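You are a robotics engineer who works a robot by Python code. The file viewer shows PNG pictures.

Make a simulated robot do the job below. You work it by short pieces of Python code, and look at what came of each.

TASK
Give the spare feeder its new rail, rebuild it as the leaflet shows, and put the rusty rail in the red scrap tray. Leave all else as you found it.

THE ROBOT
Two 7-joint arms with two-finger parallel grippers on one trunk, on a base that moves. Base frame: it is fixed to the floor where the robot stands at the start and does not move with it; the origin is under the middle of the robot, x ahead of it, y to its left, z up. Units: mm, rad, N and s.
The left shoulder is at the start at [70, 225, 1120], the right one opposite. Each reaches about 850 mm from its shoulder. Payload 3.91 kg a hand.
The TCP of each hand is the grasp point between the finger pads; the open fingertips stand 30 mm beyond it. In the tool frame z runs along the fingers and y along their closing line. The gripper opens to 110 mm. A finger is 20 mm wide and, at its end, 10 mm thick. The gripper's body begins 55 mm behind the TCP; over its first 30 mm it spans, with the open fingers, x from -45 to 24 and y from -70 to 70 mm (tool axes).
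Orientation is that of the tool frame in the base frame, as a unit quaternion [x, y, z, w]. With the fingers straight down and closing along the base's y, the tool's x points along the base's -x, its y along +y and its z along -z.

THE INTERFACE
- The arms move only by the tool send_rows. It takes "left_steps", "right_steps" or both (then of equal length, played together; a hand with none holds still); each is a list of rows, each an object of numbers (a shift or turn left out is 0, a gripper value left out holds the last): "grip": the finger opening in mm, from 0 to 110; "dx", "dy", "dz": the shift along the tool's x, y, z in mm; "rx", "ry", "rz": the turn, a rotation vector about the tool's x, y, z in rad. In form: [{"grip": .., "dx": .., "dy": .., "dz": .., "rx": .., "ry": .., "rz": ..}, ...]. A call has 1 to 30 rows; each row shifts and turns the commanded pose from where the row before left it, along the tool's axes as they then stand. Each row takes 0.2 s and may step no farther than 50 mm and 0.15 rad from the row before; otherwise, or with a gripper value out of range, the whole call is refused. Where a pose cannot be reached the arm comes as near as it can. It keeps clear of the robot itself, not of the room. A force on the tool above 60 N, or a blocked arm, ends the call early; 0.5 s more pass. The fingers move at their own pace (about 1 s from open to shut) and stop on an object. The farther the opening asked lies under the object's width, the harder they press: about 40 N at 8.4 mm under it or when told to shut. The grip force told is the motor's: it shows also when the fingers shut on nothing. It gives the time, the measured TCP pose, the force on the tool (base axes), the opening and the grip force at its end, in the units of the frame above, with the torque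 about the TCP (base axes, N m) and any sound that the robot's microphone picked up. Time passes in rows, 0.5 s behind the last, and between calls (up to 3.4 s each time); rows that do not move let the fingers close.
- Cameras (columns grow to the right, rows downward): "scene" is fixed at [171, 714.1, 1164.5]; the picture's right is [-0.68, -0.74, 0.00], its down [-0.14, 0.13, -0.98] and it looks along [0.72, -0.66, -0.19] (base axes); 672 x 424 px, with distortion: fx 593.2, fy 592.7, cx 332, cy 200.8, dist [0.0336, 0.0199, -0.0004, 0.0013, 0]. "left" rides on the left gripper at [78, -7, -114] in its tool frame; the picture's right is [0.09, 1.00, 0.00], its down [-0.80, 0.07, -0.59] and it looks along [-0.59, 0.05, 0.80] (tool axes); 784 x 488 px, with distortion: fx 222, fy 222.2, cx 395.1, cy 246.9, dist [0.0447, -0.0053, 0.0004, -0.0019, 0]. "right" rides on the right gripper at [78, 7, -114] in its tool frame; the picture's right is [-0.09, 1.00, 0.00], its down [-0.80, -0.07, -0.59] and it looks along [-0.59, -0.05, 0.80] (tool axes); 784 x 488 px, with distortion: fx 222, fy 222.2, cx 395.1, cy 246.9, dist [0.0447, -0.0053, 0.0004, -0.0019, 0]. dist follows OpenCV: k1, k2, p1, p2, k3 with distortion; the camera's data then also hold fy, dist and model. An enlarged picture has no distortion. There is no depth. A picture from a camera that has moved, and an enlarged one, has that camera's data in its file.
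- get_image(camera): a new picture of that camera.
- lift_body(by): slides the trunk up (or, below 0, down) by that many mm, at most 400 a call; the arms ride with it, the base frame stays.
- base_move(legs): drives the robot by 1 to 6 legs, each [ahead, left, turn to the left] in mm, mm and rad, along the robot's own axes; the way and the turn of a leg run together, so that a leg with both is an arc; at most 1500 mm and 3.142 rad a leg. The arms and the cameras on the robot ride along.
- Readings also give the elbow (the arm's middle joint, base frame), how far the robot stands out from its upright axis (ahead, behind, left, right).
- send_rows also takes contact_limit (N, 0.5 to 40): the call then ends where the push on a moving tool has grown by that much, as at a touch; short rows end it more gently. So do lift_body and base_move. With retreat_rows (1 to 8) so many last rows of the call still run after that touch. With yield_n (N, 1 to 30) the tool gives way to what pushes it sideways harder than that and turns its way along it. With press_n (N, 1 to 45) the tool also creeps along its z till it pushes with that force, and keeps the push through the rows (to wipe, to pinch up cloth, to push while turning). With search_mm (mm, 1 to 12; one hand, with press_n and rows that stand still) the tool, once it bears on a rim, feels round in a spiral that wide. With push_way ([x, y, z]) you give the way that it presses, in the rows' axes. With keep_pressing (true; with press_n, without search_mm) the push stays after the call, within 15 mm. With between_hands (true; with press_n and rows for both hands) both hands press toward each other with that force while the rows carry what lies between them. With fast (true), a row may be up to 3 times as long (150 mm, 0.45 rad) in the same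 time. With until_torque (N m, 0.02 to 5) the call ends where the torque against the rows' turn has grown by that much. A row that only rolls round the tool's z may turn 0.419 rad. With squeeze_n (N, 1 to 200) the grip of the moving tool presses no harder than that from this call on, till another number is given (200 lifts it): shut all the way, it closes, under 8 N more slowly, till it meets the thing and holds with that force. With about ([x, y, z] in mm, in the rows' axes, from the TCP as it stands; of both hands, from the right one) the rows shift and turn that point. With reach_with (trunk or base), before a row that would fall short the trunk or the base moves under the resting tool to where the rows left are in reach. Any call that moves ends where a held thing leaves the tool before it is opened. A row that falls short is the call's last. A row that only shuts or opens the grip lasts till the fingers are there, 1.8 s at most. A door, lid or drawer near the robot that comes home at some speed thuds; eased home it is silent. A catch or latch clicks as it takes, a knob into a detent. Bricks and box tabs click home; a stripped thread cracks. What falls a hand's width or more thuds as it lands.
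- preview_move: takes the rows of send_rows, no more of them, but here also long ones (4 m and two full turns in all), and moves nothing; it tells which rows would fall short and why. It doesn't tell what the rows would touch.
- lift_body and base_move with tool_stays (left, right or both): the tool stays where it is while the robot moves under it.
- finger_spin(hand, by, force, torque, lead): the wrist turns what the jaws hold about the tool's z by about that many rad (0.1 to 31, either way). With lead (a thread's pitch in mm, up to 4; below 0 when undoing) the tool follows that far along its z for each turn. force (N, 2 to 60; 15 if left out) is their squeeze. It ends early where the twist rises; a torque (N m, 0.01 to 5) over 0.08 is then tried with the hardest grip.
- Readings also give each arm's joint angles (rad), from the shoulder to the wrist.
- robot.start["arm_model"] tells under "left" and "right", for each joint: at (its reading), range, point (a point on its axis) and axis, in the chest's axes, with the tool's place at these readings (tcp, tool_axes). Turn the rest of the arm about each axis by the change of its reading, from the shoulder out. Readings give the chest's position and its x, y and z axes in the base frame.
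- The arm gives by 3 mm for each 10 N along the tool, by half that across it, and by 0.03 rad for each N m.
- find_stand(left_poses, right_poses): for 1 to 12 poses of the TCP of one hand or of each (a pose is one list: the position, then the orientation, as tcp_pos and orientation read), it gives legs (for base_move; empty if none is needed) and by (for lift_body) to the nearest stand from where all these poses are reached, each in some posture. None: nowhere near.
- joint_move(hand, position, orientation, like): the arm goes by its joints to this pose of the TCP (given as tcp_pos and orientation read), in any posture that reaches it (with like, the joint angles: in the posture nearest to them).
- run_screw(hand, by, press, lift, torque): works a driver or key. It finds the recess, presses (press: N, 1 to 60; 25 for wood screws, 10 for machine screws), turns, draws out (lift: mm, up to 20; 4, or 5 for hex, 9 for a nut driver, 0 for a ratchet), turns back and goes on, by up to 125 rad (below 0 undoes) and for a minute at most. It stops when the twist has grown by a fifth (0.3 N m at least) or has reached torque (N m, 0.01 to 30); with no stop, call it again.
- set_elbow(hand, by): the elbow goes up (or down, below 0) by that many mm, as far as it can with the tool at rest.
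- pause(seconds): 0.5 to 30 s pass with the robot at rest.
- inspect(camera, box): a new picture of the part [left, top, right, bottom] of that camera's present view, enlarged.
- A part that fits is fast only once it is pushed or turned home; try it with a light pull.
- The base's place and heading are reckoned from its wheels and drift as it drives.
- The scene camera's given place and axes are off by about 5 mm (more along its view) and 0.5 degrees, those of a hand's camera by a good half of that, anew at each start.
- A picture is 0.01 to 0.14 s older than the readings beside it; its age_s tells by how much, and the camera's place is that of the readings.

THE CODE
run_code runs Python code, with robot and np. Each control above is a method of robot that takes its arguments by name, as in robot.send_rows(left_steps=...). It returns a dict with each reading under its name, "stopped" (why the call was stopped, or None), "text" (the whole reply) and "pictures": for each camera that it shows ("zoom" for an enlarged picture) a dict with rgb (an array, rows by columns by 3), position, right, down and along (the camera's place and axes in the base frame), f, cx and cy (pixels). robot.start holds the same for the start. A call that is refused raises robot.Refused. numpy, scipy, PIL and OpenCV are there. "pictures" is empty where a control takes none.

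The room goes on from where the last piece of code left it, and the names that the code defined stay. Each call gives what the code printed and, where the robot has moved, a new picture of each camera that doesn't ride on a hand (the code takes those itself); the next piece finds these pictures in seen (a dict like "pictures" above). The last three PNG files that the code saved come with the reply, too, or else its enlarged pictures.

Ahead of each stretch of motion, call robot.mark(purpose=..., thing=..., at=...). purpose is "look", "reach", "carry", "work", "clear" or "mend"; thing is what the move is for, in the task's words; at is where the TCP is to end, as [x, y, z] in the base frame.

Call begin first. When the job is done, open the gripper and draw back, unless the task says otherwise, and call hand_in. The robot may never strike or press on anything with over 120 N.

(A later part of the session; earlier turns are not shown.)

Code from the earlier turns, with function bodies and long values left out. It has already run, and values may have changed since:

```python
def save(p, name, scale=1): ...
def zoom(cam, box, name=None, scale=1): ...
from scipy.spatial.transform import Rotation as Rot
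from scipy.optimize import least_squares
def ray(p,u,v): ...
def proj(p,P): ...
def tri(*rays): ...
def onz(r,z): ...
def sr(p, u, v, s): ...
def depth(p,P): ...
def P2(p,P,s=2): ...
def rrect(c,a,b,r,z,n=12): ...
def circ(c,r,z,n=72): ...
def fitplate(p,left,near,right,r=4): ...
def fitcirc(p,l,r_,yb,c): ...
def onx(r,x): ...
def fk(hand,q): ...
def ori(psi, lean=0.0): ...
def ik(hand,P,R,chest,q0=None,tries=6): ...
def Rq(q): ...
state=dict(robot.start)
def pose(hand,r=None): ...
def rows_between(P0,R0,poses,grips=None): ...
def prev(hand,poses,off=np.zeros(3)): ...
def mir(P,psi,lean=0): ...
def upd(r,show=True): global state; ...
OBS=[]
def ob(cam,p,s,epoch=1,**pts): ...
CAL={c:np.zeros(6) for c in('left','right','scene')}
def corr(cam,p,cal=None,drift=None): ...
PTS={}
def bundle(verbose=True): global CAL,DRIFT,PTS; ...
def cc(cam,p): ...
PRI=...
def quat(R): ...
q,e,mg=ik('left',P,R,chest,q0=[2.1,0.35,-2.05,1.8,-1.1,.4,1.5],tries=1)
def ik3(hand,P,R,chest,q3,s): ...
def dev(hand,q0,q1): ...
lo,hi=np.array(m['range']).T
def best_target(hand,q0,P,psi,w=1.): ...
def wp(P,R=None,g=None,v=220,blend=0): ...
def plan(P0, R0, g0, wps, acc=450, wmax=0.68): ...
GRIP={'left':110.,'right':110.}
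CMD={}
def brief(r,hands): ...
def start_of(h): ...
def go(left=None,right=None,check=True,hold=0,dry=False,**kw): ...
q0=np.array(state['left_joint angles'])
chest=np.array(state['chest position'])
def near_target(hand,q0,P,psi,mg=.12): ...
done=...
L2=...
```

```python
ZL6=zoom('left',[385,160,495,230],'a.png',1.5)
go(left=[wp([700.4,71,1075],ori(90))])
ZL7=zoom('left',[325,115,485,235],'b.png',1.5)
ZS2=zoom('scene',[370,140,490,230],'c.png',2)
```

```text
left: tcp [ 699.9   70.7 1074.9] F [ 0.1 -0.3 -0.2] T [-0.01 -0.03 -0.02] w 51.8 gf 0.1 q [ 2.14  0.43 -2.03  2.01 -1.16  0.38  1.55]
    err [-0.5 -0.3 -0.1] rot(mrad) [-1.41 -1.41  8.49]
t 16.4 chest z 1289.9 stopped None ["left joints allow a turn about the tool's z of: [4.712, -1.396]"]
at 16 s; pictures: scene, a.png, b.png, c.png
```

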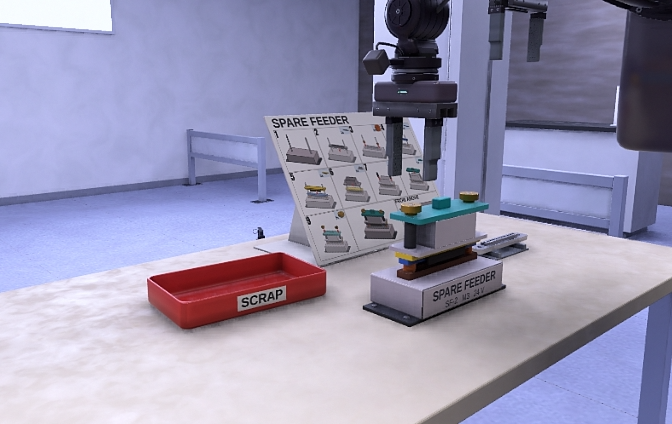

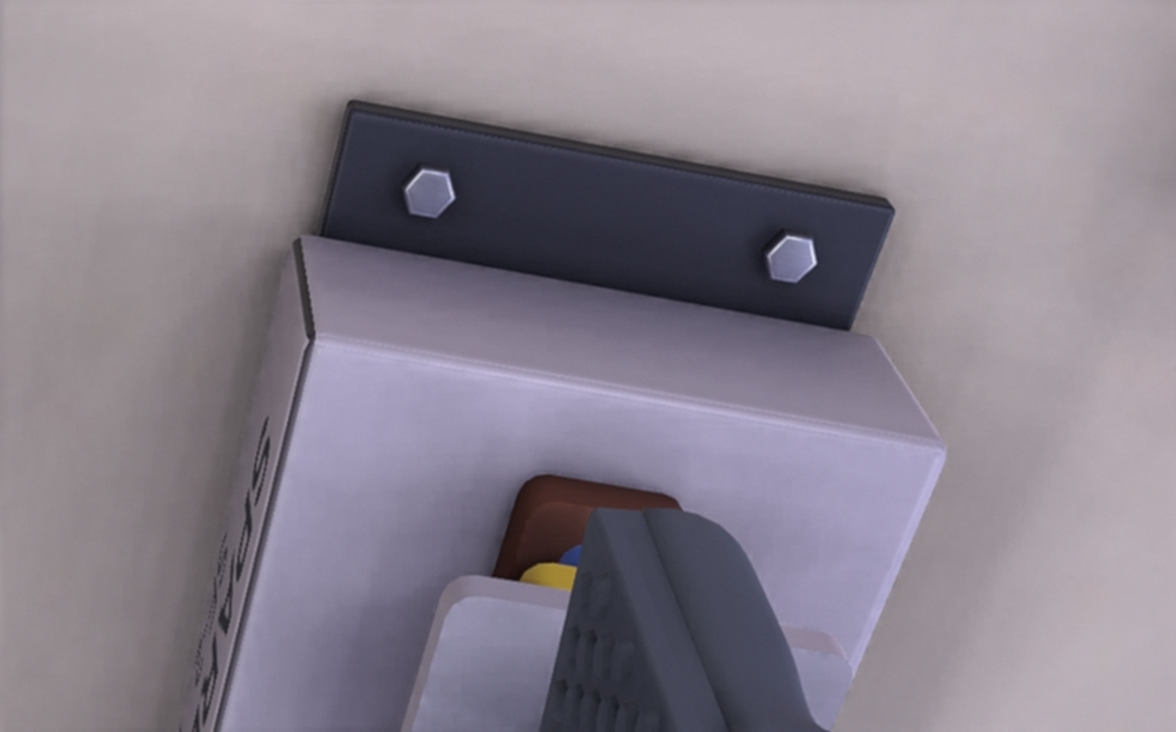

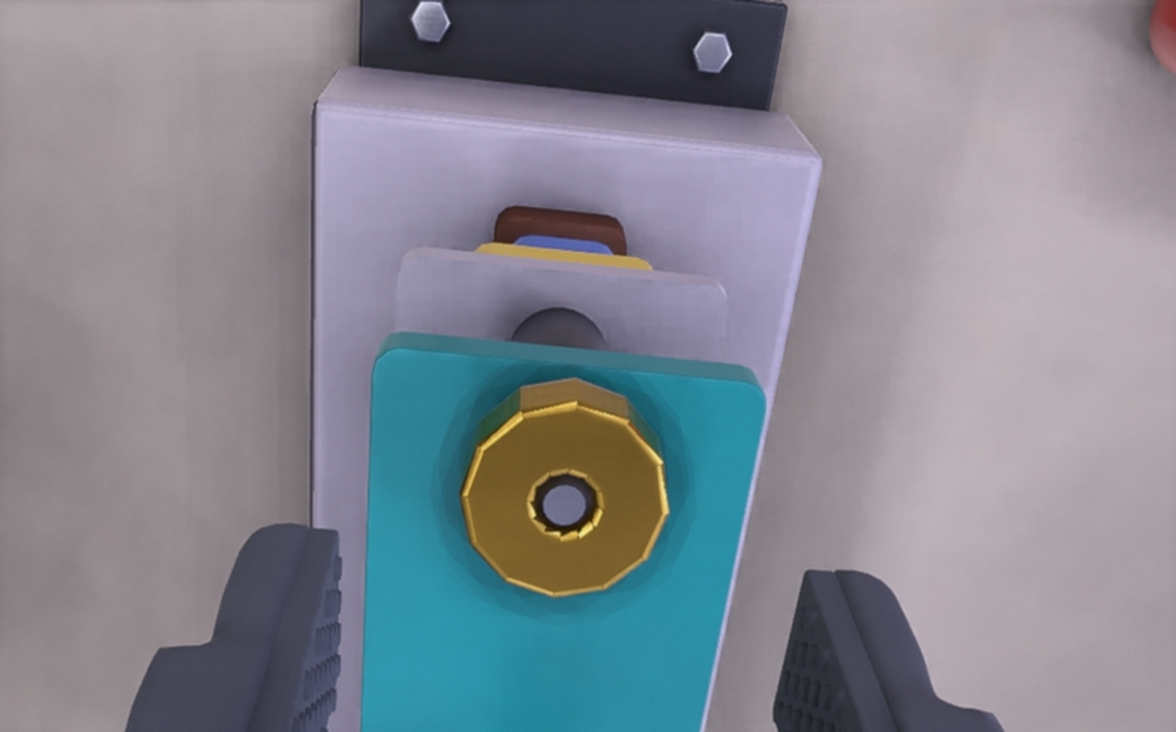

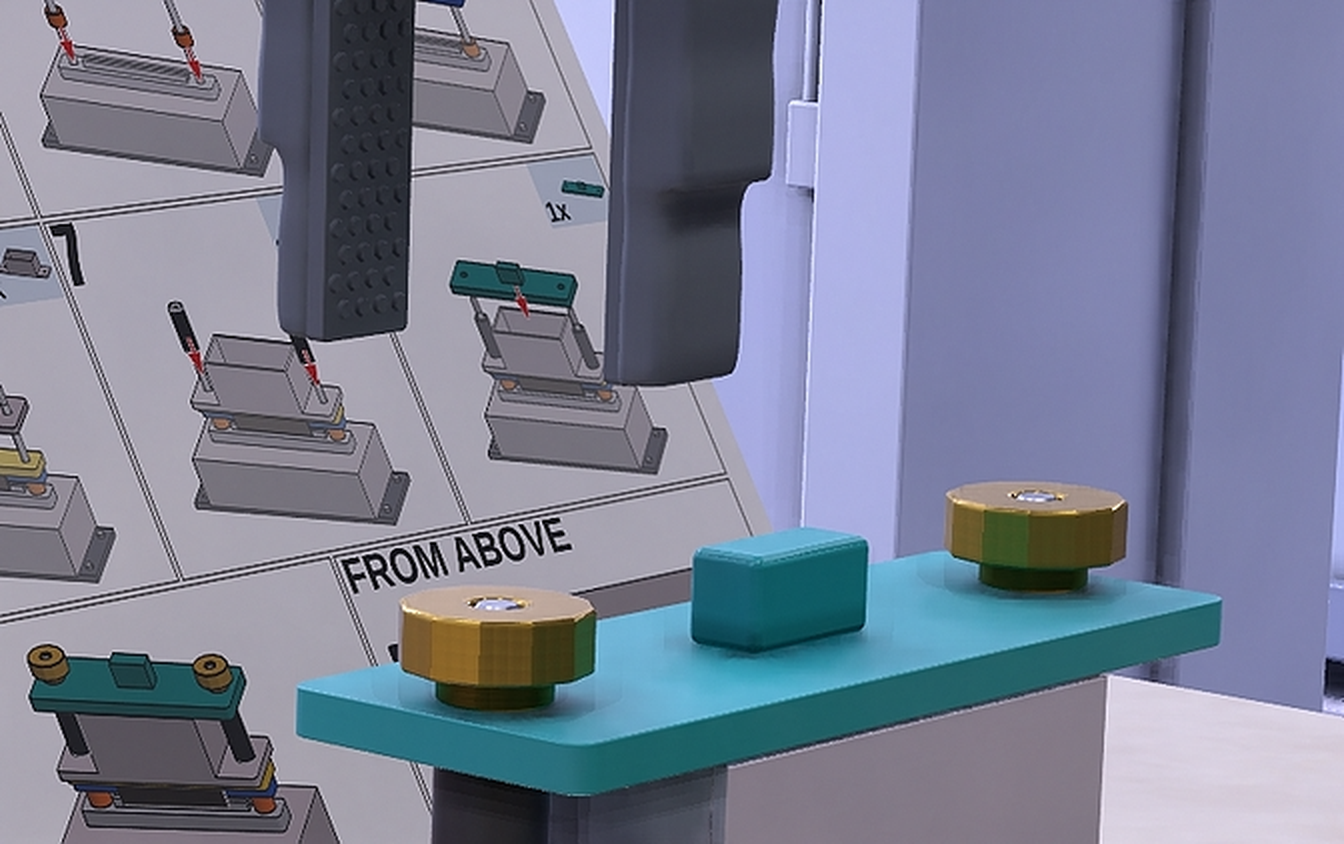

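```python
ob('left',ZL6,1.5,bLF=(429.5,193),bLB=(791.5,259),boxLF=(312,339),plLF=(349,110))
ob('left',ZL7,1.5,bLF=(431,22),bLB=(713,53),boxLF=(316,103),sL=(564,505))
ob('left',ZL7,1.5,f1a=(337,531),f1b=(806,571))
ob('scene',ZS2,2,f1b=(326,341),f1a=(606,382))
Pt,Rt=pose('left')
def known(n,P,s): PRI.append(lambda p,n=n,P=np.array(P),s=np.array(s): (p[n]-P)/s)
known('f1a',Pt+Rt@[9.5,-26.4,30],[.6,.6,.4]); known('f1b',Pt+Rt@[9.5,26.4,30],[.6,.6,.4])
PRI.append(lambda p,Pt=Pt,Rt=Rt:(((p['f1a']+p['f1b'])/2-Pt)@Rt[:,1])/.1)
bundle()
print(Rt.T@(PTS['f1a']-Pt),Rt.T@(PTS['f1b']-Pt))
```

```text
res scene 1 plLF 0.66
  res scene 1 hN 0.82
  res right 0 sL 0.59
  res left 0 hN 0.46
  res left 0 hF 1.08
  res left 1 bLF 0.5
  res left 1 bLB 0.52
  res right 1 boxLF 0.5
  res left 1 hN 0.69
  res left 1 hF 0.76
  res left 1 bLF 1.17
  res left 1 bLB 1.15
  res left 1 boxLF 0.98
  res left 1 bLF 1.16
  res left 1 bLB 1.06
  res left 1 boxLF 0.76
  res scene 1 f1b 0.63
left [-1.2  -1.69  0.63] [  1.97 -12.71   5.67]
right [ 1.41 -2.79  0.96] [ 3.52 -3.38  8.28]
scene [-2.46 -1.72  3.92] [ 4.67 17.24 -1.03]
drift [3.03 4.88] -0.6071364267735817
bLB [730.56 108.96 859.87]
bLF [670.86 109.83 859.87]
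boxLF [651.79  99.18 899.74]
boxRF [649.21 -98.43 899.71]
f1a [ 672.93   80.39 1044.94]
f1b [ 726.72   80.27 1045.07]
hF [ 773.48 -370.54  876.75]
hN [ 775.31 -230.77  876.74]
plLF [656.41 120.42 856.49]
sL [ 700.03   69.64 1007.48]
sR [ 698.28  -70.13 1007.47]
pitch 139.78799063675714 139.78376704595343
[  9.96 -26.93  29.91] [ 9.38 26.86 29.85]
at 16 s; pictures: none, as the robot has not moved
```

```python
def vkey(cam,p): return (cam,)+tuple(np.round(p['position'],1))
FIXED=set([vkey('left',ZL7)])
def bundle(verbose=True,sp=.6,sa=.002,thr=.4):
    global CAL,PTS,DRIFT,VIEW
    names=sorted({o[2] for o in OBS if sum(1 for k in OBS if k[2]==o[2])>1 or o[2] in SINGLE})
    X0=[PTS[n] if n in PTS else SINGLE[n] if n in SINGLE else tri(*[ray(o[1],o[3],o[4]) for o in OBS if o[2]==n])[0] for n in names]
    keys=sorted({vkey(o[0],o[1]) for o in OBS if o[0]!='scene'}-FIXED); nk=len(keys); ki={k:i for i,k in enumerate(keys)}
    pre=[]
    for cam,p,n,u,v,ep in OBS:
        if n not in names: continue
        M=np.stack([p['right'],p['down'],p['along']],1); U,_,Vt=np.linalg.svd(M); M=U@Vt
        d=M.T@ray(p,u,v)[1]; pre.append((('left','right','scene').index(cam),ki.get(vkey(cam,p),nk),names.index(n),float(ep==0 or cam=='scene'),np.array(p['position']),M,d,cam,n,ep))
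    ci,vi,ni,de=[np.array([a[j] for a in pre]) for j in range(4)]; O,M,D=[np.array([a[j] for a in pre]) for j in (4,5,6)]
    def errs(x):
        cal=x[:18].reshape(3,6); dr=x[18:21]; V=np.vstack([x[21:21+6*nk].reshape(nk,6),np.zeros(6)]); X=x[21+6*nk:].reshape(-1,3)
        c=cal[ci]+V[vi]; o=O+np.einsum('nij,nj->ni',M,c[:,:3]); d=np.einsum('nij,nj->ni',M,Rot.from_rotvec(c[:,3:]).apply(D))
        Z=Rot.from_rotvec(np.outer(de,[0,0,dr[2]])); o0=np.array([700,0,0.]); o=Z.apply(o-o0)+o0+np.outer(de,[dr[0],dr[1],0]); d=Z.apply(d)
        return np.cross(X[ni]-o,d),np.linalg.norm(X[ni]-o,axis=1),cal,dr,V,X
    def res(x):
        e,dist,cal,dr,V,X=errs(x); pts=dict(zip(names,X))
        out=[(e/(0.1+dist*0.0003)[:,None]).ravel(),(cal[:2]/([1.7]*3+[.003]*3)).ravel(),cal[2]/([4]*3+[.006]*3),dr/[10,10,.02],(V[:-1]/([sp]*3+[sa]*3)).ravel()]
        out+=[np.atleast_1d(f(pts)) for f in PRI]
        return np.concatenate(out)
    s=least_squares(res,np.r_[np.zeros(21+6*nk),np.ravel(X0)],x_scale=np.r_[([1]*3+[.002]*3)*3,1,1,.002,([1]*3+[.002]*3)*nk,np.ones(3*len(names))])
    e,dist,cal,DRIFT,V,X=errs(s.x); CAL=dict(zip(('left','right','scene'),cal)); PTS=dict(zip(names,X)); VIEW=dict(zip(keys,V))
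    print('cost',s.cost,[(a[7],a[8],a[9],round(float(np.linalg.norm(ee)),2)) for a,ee in zip(pre,e) if np.linalg.norm(ee)>thr])
    if verbose:
        for c in CAL: print(c,CAL[c][:3],CAL[c][3:]*1000)
        for k in keys: print(k[0],np.array(k[1:]),VIEW[k][:3],VIEW[k][3:]*1000)
        print('drift',DRIFT[:2],DRIFT[2]*1000)
        print({n:PTS[n] for n in names})
        print('pitch',np.linalg.norm(PTS['sL']-PTS['sR']),np.linalg.norm(PTS['hN']-PTS['hF']))
SINGLE={}
bundle()
print(onz(sr(cc('left',ZL7),564,505,1.5),PTS['sL'][2]), onz(sr(ZL7,564,505,1.5),PTS['sL'][2]))
```

```text
cost 28.016158643223243 [('scene', 'f1b', 1, 0.41)]
left [-2.56 -1.45  0.61] [ 2.69 -2.54  0.36]
right [ 0.41 -0.89  1.72] [1.74 1.66 1.62]
scene [-0.49 -4.57 -0.11] [-0.17  8.17 -3.85]
left [ 319.   189.2 1245.7] [0.01 0.13 0.13] [-0.6   0.85 -0.81]
left [ 605.8  228.3 1225.8] [-1.05  0.49  0.31] [-2.27 -4.86 -0.66]
left [ 611.6  188.2 1414.7] [-0.24  0.17 -0.58] [ 1.83 -2.98 -3.2 ]
right [ 371.9 -233.9 1188.1] [-0.04  0.01 -0.34] [1.17 1.73 0.45]
right [ 662.4 -237.6 1359.1] [ 0.09 -0.12  0.55] [-0.39 -1.    0.27]
drift [ 1.24 -0.94] -0.8408408154840267
{'bLB': array([730.74, 108.68, 858.83]), 'bLF': array([670.8 , 108.89, 858.83]), 'boxLF': array([651.78,  98.13, 898.83]), 'boxRF': array([651.21, -99.85, 898.8 ]), 'f1a': array([ 672.89,   80.16, 1044.94]), 'f1b': array([ 726.84,   80.35, 1044.97]), 'hF': array([ 778.56, -371.78,  874.2 ]), 'hN': array([ 779.13, -231.59,  874.19]), 'plLF': array([655.73, 119.15, 855.8 ]), 'sL': array([ 700.58,   69.18, 1006.9 ]), 'sR': array([ 700.13,  -71.01, 1006.89])}
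pitch 140.18858907338569 140.18952043160976
[ 700.67   69.01 1006.9 ] [ 703.95   67.32 1006.9 ]
at 16 s; pictures: none, as the robot has not moved
```

```python
qv=cc('left',ZL7); V=np.array([onz(sr(qv,u,v,1.5),1006.6) for u,v in [(576,402),(627,421),(661,461),(667,514),(648,560),(607,589),(555,596),(506,580),(473,544),(462,496),(479,447),(521,413)]])
c=V.mean(0); print(c,np.degrees(np.arctan2(V[:,1]-c[1],V[:,0]-c[0]))%30,np.linalg.norm(V-c,axis=1).mean())
SL=np.array([700.6,69.2]); SR=np.array([700.1,-70.8])
robot.mark(purpose='reach',thing='left thumb nut of the spare feeder',at=[700.6,69.2,1025.5])
r=go(left=[wp([*SL,1025.5],ori(79),g=40,v=100)])
ZS3=zoom('scene',[380,175,490,244],'a.png',2)
ZL8=zoom('left',[325,150,485,270],'b.png',1.5)
```

```text
[ 700.84   69.03 1006.6 ] [ 0.62  1.2   1.33 29.58 29.98  0.93  0.43 29.97  0.5   0.71  0.44  0.54] 14.713733193915182
left: tcp [ 701.7   69.5 1025.9] F [-0.4 -1.   0.5] T [-0.03  0.01 -0.03] w 40.0 gf 0.1 q [ 2.06  0.38 -2.12  1.99 -1.07  0.28  1.36]
    err [1.1 0.3 0.4] rot(mrad) [ 0.27  2.82 -7.77]
t 17.7 chest z 1289.9 stopped None ["left joints allow a turn about the tool's z of: [4.538, -1.745]"]
at 18 s; pictures: scene, a.png, b.png
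```

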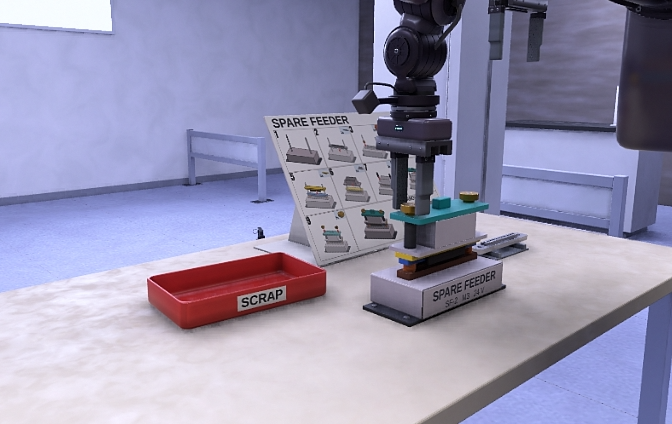

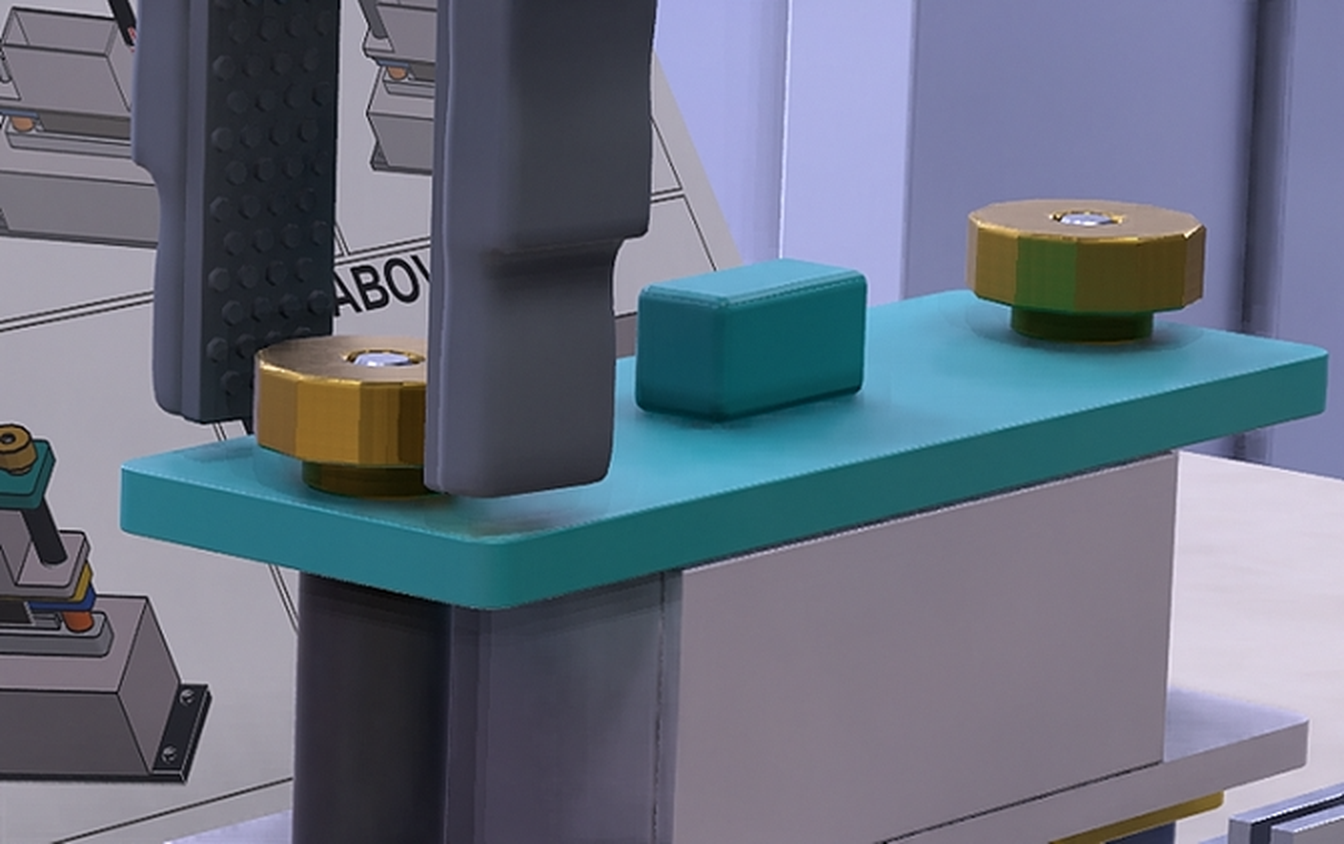

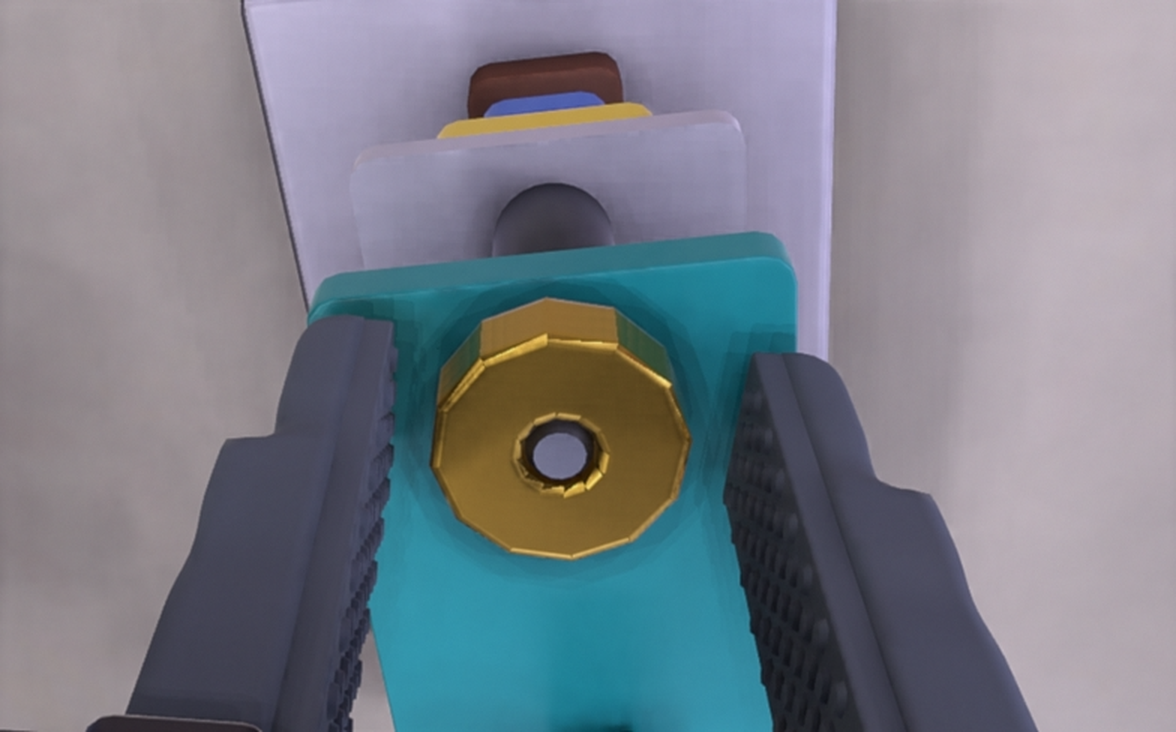

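```python
Pt,Rt=pose('left'); X=onz(sr(cc('left',ZL8),560,456,1.5),1006.9); print(X,Rt.T@(X-Pt))
ob('left',ZL8,1.5,sL=(560,456))
robot.mark(purpose='work',thing='left thumb nut of the spare feeder',at=[700.6,69.2,1028])
r=upd(robot.finger_spin(hand='left',by=-12.6,force=20,torque=1.0,lead=-1.25))
ZS4=zoom('scene',[380,175,490,244],'a.png',2)
ZL9=zoom('left',[325,150,485,270],'b.png',1.5)
```

```text
[ 702.37   70.47 1006.9 ] [ 1.09  0.52 19.  ]
time_s: 74.2
left_tcp_pos: [701.5, 68.1, 1028.2]
left_orientation: [0.766, 0.642, -0.003, -0.004]
left_wrist_force: [-0.6, -0.4, -1.0]
left_mean force: [0.02, -0.59, -0.5]
left_ft_torque: [0.0, -0.01, 0.03]
left_gripper_width: 44.6
left_grip_force: 0.0
left_joint angles: [1.703, 0.483, -1.705, 1.923, -1.466, 0.094, 1.262]
left_elbow: [631.2, 345.4, 1323.9]
right_tcp_pos: [739.1, -245.7, 1245.5]
right_orientation: [0.002, 1.0, 0.0, -0.001]
right_wrist_force: [-0.4, -0.4, 0.6]
right_mean force: [-0.12, -0.04, 0.2]
right_ft_torque: [0.02, 0.02, 0.01]
right_gripper_width: 109.7
right_grip_force: 0.1
right_joint angles: [-0.367, 2.55, 0.653, 1.85, -1.285, 0.852, 2.496]
right_elbow: [462.8, -384.4, 1521.0]
trunk travel left (down, up): [-785.0, 155.0]
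robot x, y, heading: [291.6, -1.4, -0.008]
stands out: [503.0, 265.0, 410.0, 463.0]
chest position: [294.2, -2.1, 1290.1]
chest axes: [[1.0, -0.0033, -0.004], [0.0033, 1.0, 0.0006], [0.0039, -0.0006, 1.0]]
fingers rolled: -12.601
strokes: 5
at 74 s; pictures: scene, a.png, b.png
```

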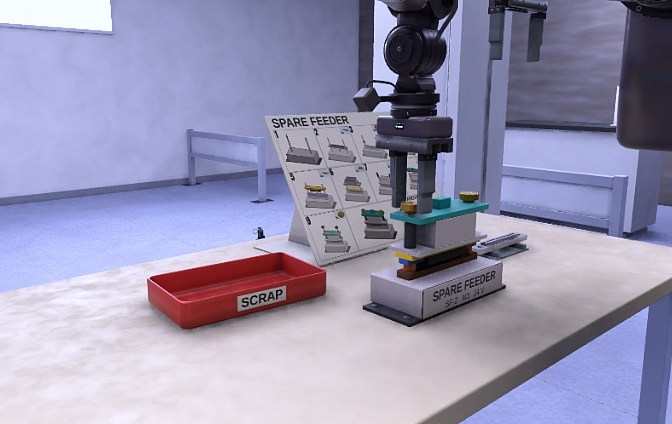

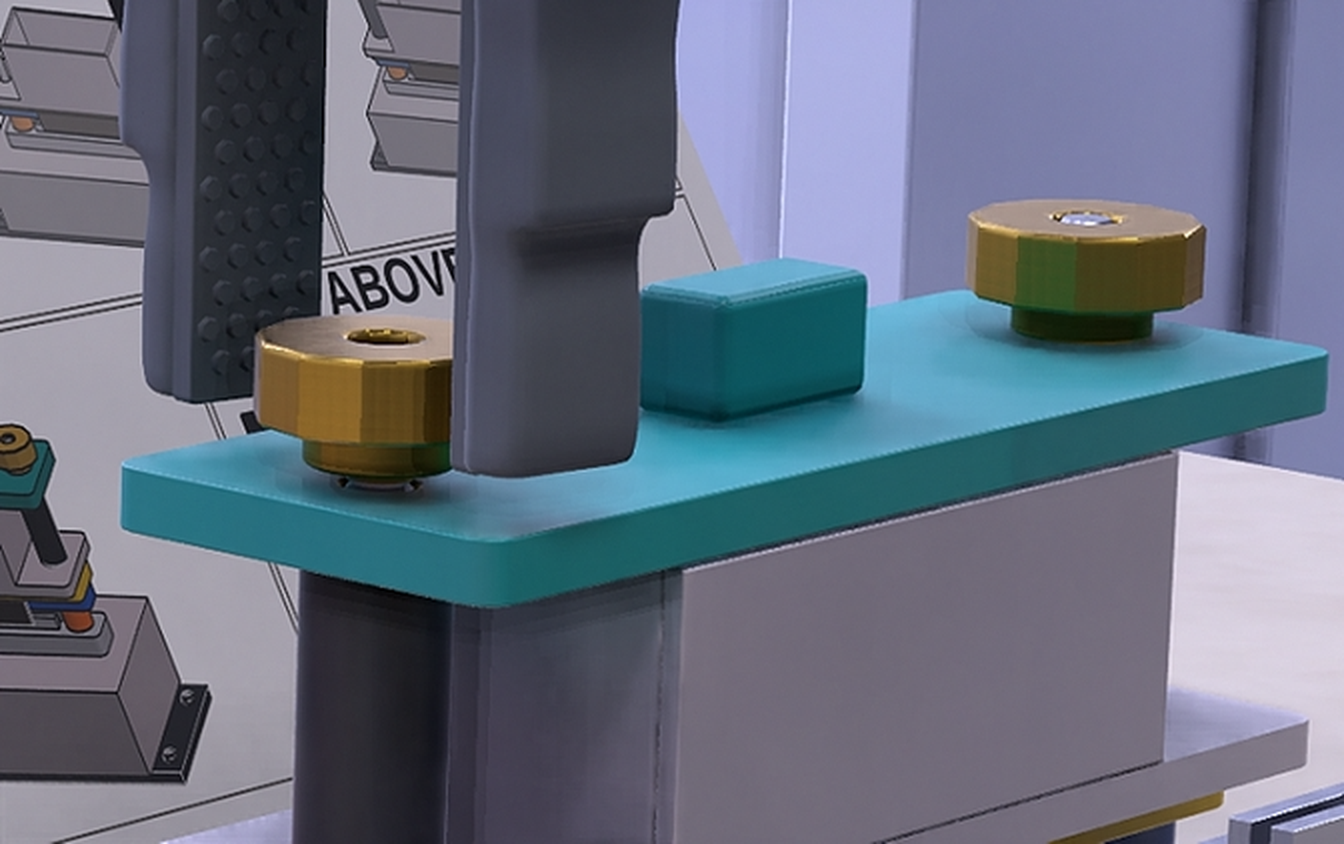

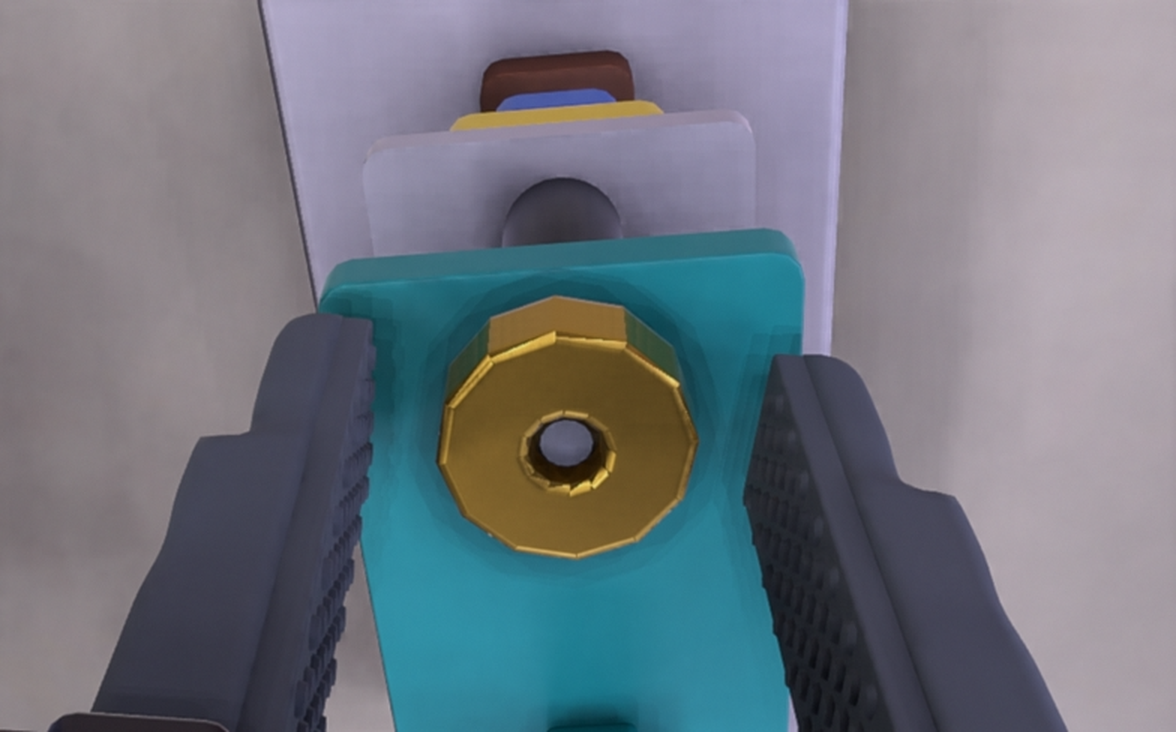

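```python
import time
t0=time.time()
def spin(h,**kw):
    r=upd(robot.finger_spin(hand=h,**kw),False); CMD.pop(h,None); brief(r,[h]); return r
r=spin('left',by=-31,force=15,torque=1.0,lead=-1.25)
print(time.time()-t0)
ZS4=zoom('scene',[380,175,490,244],'a.png',2)
```

```text
left: tcp [ 702.2   68.9 1031.7] F [ 0.  -0.5  1. ] T [ 0.02  0.01 -0.01] w 45.1 gf 0.1 q [ 1.77  0.49 -1.78  1.94 -1.39  0.13  2.67]
t 137.2 chest z 1293.5 stopped None ['left_mean force: [-0.37, 0.05, 0.28]', 'right_mean force: [-0.14, -0.13, -0.32]', 'fingers rolled: -13.963', 'strokes: 5']
48.652570962905884
at 137 s; pictures: scene, a.png
```

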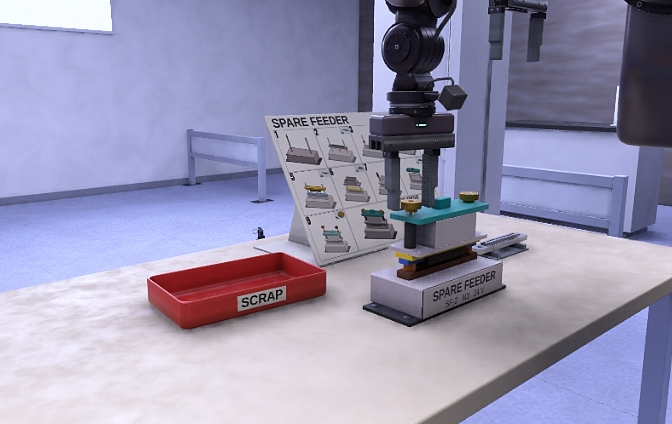

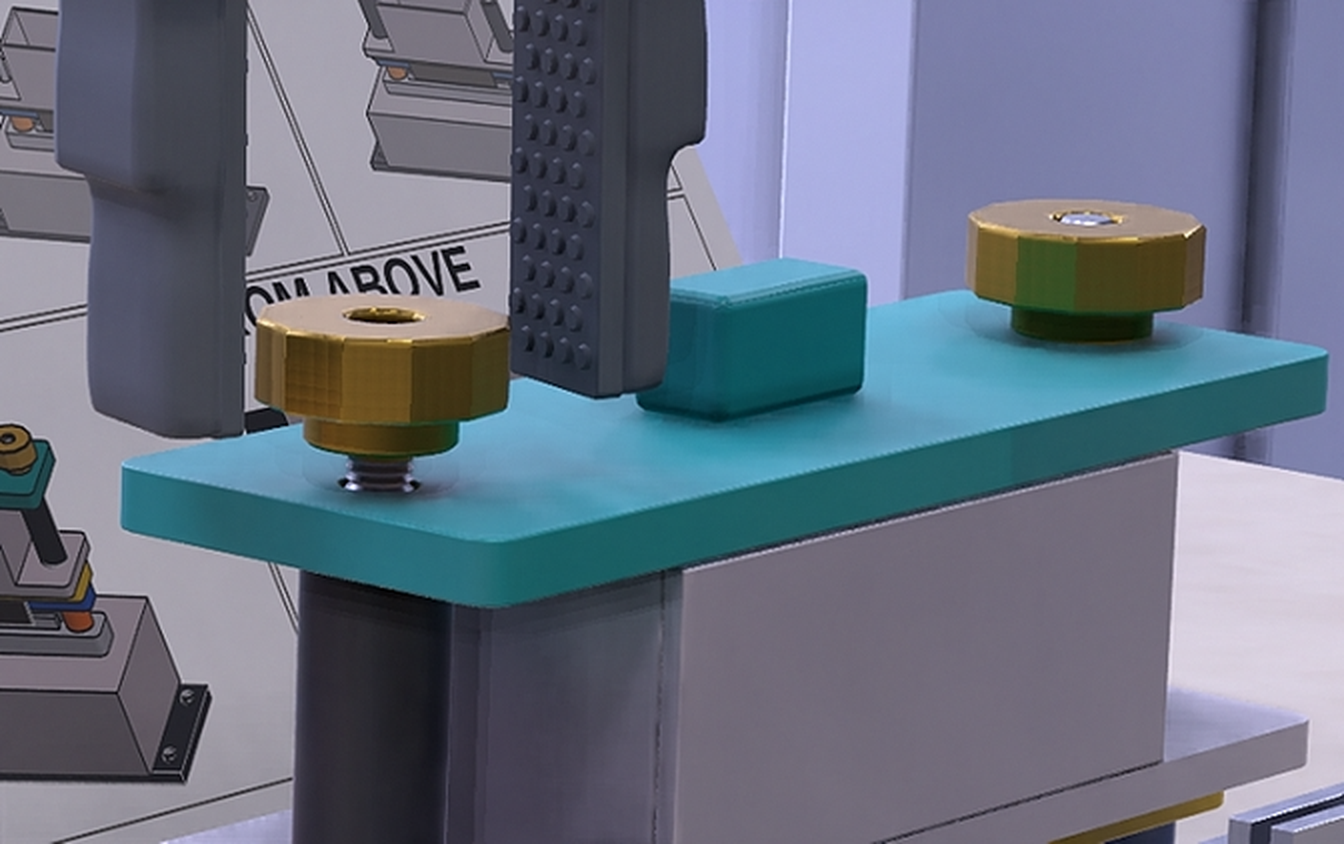

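```python
for i in range(2):
    r=spin('left',by=-31,force=15,torque=1.0,lead=-1.25)
    if r['stopped'] or r['left_gripper_width']<35: break
ZS4=zoom('scene',[380,175,490,244],'a.png',2)
```

```text
left: tcp [ 701.1   70.  1036.1] F [-0.8  0.  -0.7] T [-0.02 -0.05  0.02] w 45.1 gf 0.1 q [ 1.68  0.5  -1.69  1.93 -1.47  0.07  2.65]
t 211.5 chest z 1302.2 stopped None ['left_mean force: [-0.49, -0.05, 0.63]', 'right_mean force: [0.07, -0.04, 0.24]', 'fingers rolled: -15.708', 'strokes: 6']
left: tcp [ 701.    70.5 1039.8] F [ 0.2  0.2 -0.2] T [-0.01  0.01 -0.01] w 44.6 gf 0.0 q [ 1.76  0.5  -1.78  1.95 -1.39  0.12  2.67]
t 283.0 chest z 1302.7 stopped None ['left_mean force: [0.19, -0.51, -0.3]', 'right_mean force: [0.11, -0.03, -0.02]', 'fingers rolled: -12.566', 'strokes: 7']
at 283 s; pictures: scene, a.png
```

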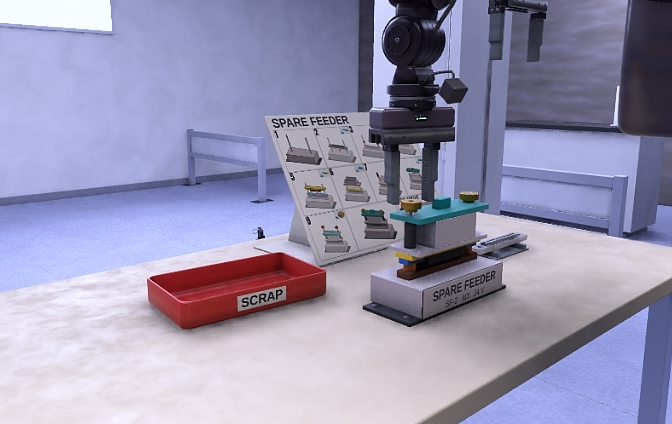

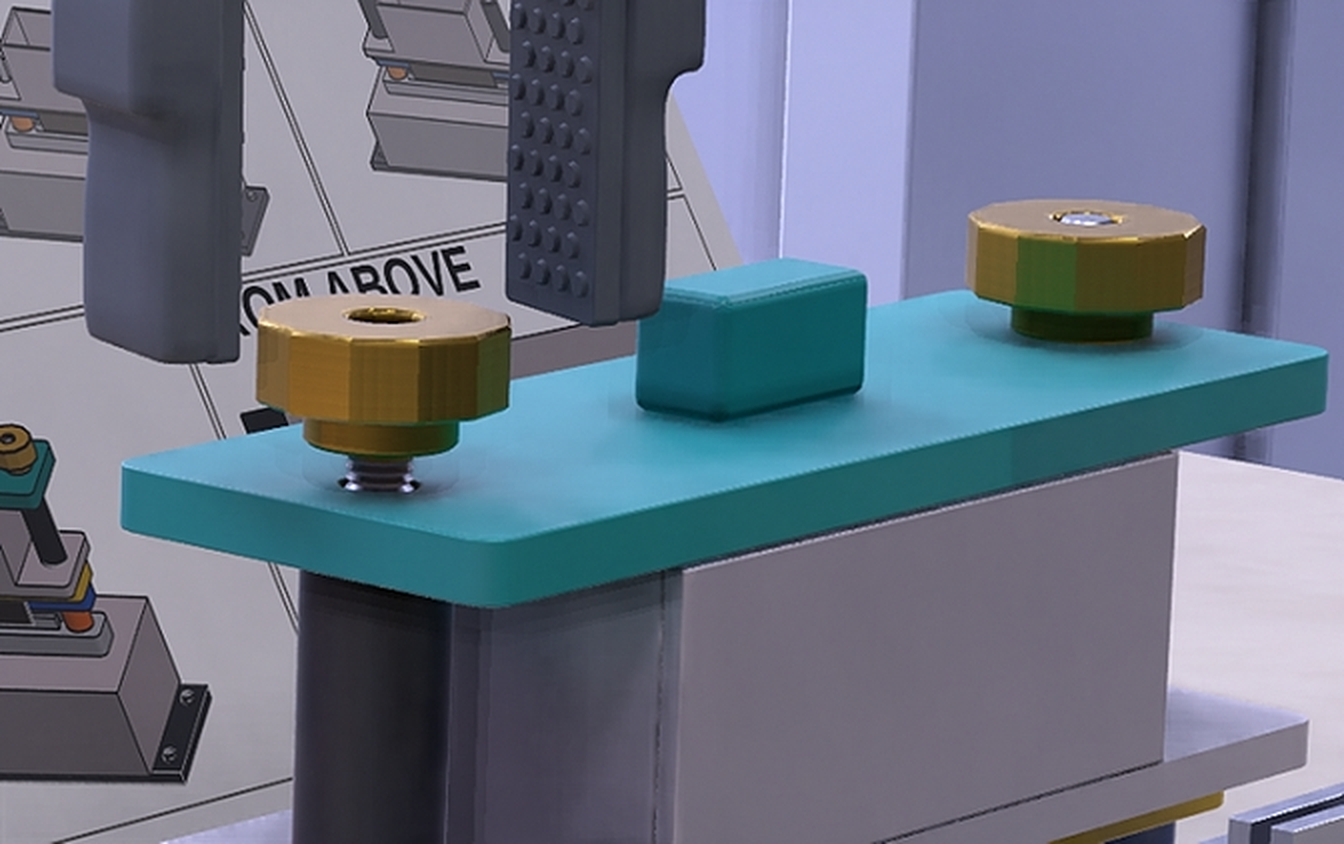

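```python
ZL10=zoom('left',[325,140,485,260],'b.png',1.5)
print(state['text']); Pt,Rt=pose('left'); print(Rt, np.degrees(np.arctan2(Rt[1,0],Rt[0,0])))
```

```text
time_s: 283.0
left_tcp_pos: [701.0, 70.5, 1039.8]
left_orientation: [0.173, 0.985, -0.007, -0.003]
left_wrist_force: [0.2, 0.2, -0.2]
left_mean force: [0.19, -0.51, -0.3]
left_ft_torque: [-0.01, 0.01, -0.01]
left_gripper_width: 44.6
left_grip_force: 0.0
left_joint angles: [1.765, 0.497, -1.78, 1.948, -1.388, 0.12, 2.67]
left_elbow: [628.1, 346.9, 1351.1]
right_tcp_pos: [739.1, -245.6, 1245.5]
right_orientation: [0.002, 1.0, 0.0, -0.001]
right_wrist_force: [-0.6, -0.7, -0.4]
right_mean force: [0.11, -0.03, -0.02]
right_ft_torque: [-0.02, 0.02, 0.02]
right_gripper_width: 109.7
right_grip_force: 0.0
right_joint angles: [-0.387, 2.531, 0.653, 1.873, -1.264, 0.819, 2.52]
right_elbow: [469.4, -386.7, 1530.7]
trunk travel left (down, up): [-796.0, 144.0]
robot x, y, heading: [291.6, -1.4, -0.008]
stands out: [503.0, 265.0, 417.0, 467.0]
chest position: [294.2, -1.1, 1302.7]
chest axes: [[1.0, -0.0033, -0.0039], [0.0033, 1.0, 0.0005], [0.0039, -0.0005, 1.0]]
fingers rolled: -12.566
strokes: 7
[[-0.94  0.34 -0.01]
 [ 0.34  0.94 -0.01]
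 [ 0.   -0.01 -1.  ]] 160.07548566564856
at 283 s; pictures: b.png
```

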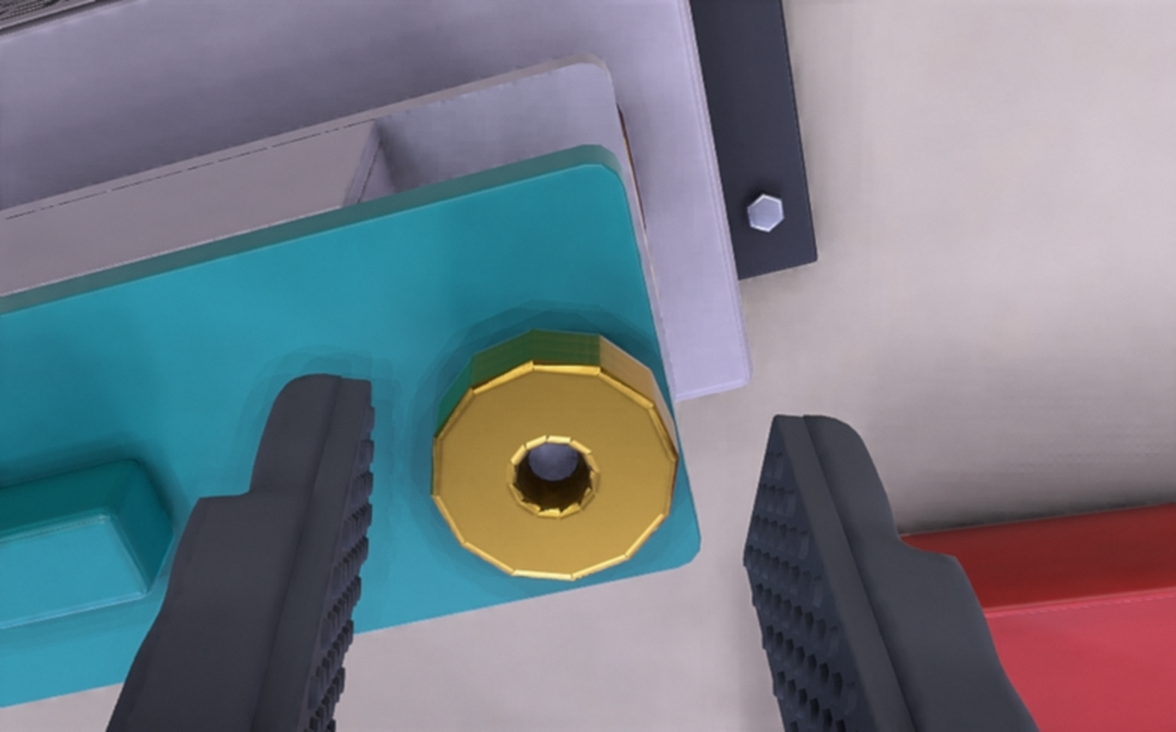

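```python
def start_of(h,k=.5):
    P,R=pose(h)
    if h in CMD:
        Pc,Rc=CMD[h]
        if np.linalg.norm(P-Pc)<4:
            return Pc+(P-Pc)*KB[h], Rot.from_rotvec(Rot.from_matrix(R@Rc.T).as_rotvec()*KB[h]).as_matrix()@Rc
    return P,R
KB={'left':.5,'right':.5}
def grip(h,w,sq=None,n=1):
    kw={} if sq is None else dict(squeeze_n=sq)
    r=upd(robot.send_rows(**{h+'_steps':[dict(grip=float(w))]*n},**kw),False); GRIP[h]=w; brief(r,[h]); return r
def to_tool(h,X):
    P,R=pose(h); return R.T@(np.array(X)-P)
qv=cc('left',ZL10); X=onz(sr(qv,555,476,1.5),1012); print('nut',X,to_tool('left',X))
ob('left',ZL10,1.5,sL=(553,459),bLB=(766,213)); ob('left',ZL9,1.5,sL=(566,442.5))
bundle()
```

```text
nut [ 700.55   70.91 1012.  ] [ 0.46  0.64 27.8 ]
cost 35.92050056912419 []
left [-2.68 -1.34  0.37] [ 3.34 -2.12  0.59]
right [ 0.34 -0.8   1.88] [2.07 1.95 1.73]
scene [-0.31 -4.64 -0.34] [-0.21  7.98 -3.34]
left [ 319.   189.2 1245.7] [0.03 0.17 0.11] [-0.86  0.85 -0.91]
left [ 605.8  228.3 1225.8] [-1.06  0.47  0.31] [-2.23 -4.9  -0.78]
left [ 611.6  188.2 1414.7] [-0.18  0.27 -0.52] [ 1.32 -2.82 -3.24]
left [ 625.6   92.4 1156.4] [-0.82 -0.02  0.12] [-0.3  -2.39 -0.59]
left [ 708.9  146.8 1143.9] [-0.88  0.26  0.05] [-0.46 -1.53 -0.16]
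left [ 710.6  148.3 1141.2] [-1.14  0.85  0.11] [-1.48 -1.97 -0.16]
right [ 371.9 -233.9 1188.1] [-0.07  0.01 -0.35] [1.36 1.79 0.53]
right [ 662.4 -237.6 1359.1] [ 0.11 -0.1   0.58] [-0.44 -0.92  0.24]
drift [ 1.28 -0.78] -0.7612025831444363
{'bLB': array([730.77, 108.95, 858.82]), 'bLF': array([670.8 , 109.13, 858.82]), 'boxLF': array([651.78,  98.32, 898.76]), 'boxRF': array([651.26, -99.73, 898.71]), 'f1a': array([ 672.83,   80.21, 1044.94]), 'f1b': array([ 726.86,   80.38, 1044.95]), 'hF': array([ 778.67, -371.67,  873.99]), 'hN': array([ 779.23, -231.45,  873.99]), 'plLF': array([655.74, 119.38, 855.75]), 'sL': array([ 700.68,   69.29, 1006.82]), 'sR': array([ 700.21,  -70.93, 1006.81])}
pitch 140.21790731947937 140.21541204924995
at 283 s; pictures: none, as the robot has not moved
```

```python
SL=np.array([701.2,69.5])
robot.mark(purpose='mend',thing='left thumb nut of the spare feeder',at=[701.2,69.5,1030.5])
go(left=[wp([*SL,1030.5],ori(100),g=40,v=100)])
grip('left',0,15)
ZL11=zoom('left',[325,150,485,270],'b.png',1.5)
robot.mark(purpose='carry',thing='left thumb nut of the spare feeder',at=[701.2,69.5,1050])
r=go(left=[wp([*SL,1048],ori(104),v=25)],contact_limit=8)
ZS4=zoom('scene',[380,175,490,244],'a.png',2)
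```

```text
left: tcp [ 701.2   68.3 1030.9] F [ 0.6 -0.2 -0.7] T [-0.01  0.02  0.02] w 40.0 gf 0.1 q [ 1.98  0.41 -2.05  1.98 -1.14  0.22  1.71]
    err [ 0.  -1.2  0.4] rot(mrad) [ 3.31 -5.39  3.97]
t 285.1 chest z 1301.1 stopped None ["left joints allow a turn about the tool's z of: [4.887, -1.396]"]
left: tcp [ 701.1   68.8 1030.9] F [-1.6  0.5  2.6] T [ 0.   -0.02  0.03] w 29.5 gf 11.4 q [ 1.98  0.41 -2.05  1.98 -1.14  0.22  1.71]
    err [-0.1 -0.7  0.4] rot(mrad) [ 0.49 -5.64  3.97]
t 286.8 chest z 1300.9 stopped None ['left_mean force: [-0.75, 0.05, 0.78]', 'right_mean force: [-0.19, -0.07, -0.04]', "left joints allow a turn about the tool's z of: [4.887, -1.396]"]
left: tcp [ 700.7   68.4 1032.8] F [-0.8  0.4  3.8] T [0.02 0.06 0.03] w 29.5 gf 12.5 q [ 1.98  0.42 -2.04  1.98 -1.15  0.22  1.73]
    err [ -0.5  -1.1 -15.2] rot(mrad) [ -5.27  -3.5  -38.96]
t 287.8 chest z 1301.0 stopped stopped in row 3 (left hand): the force on the tool changed by as much as was asked; the commanded pose now lies on the row's line, as far along as the tool got ["left joints allow a turn about the tool's z of: [4.887, -1.222]", "stopped in row 3 (left hand): the force on the tool changed by as much as was asked; the commanded pose now lies on the row's line, as far along as the tool got"]
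at 288 s; pictures: scene, b.png, a.png
```

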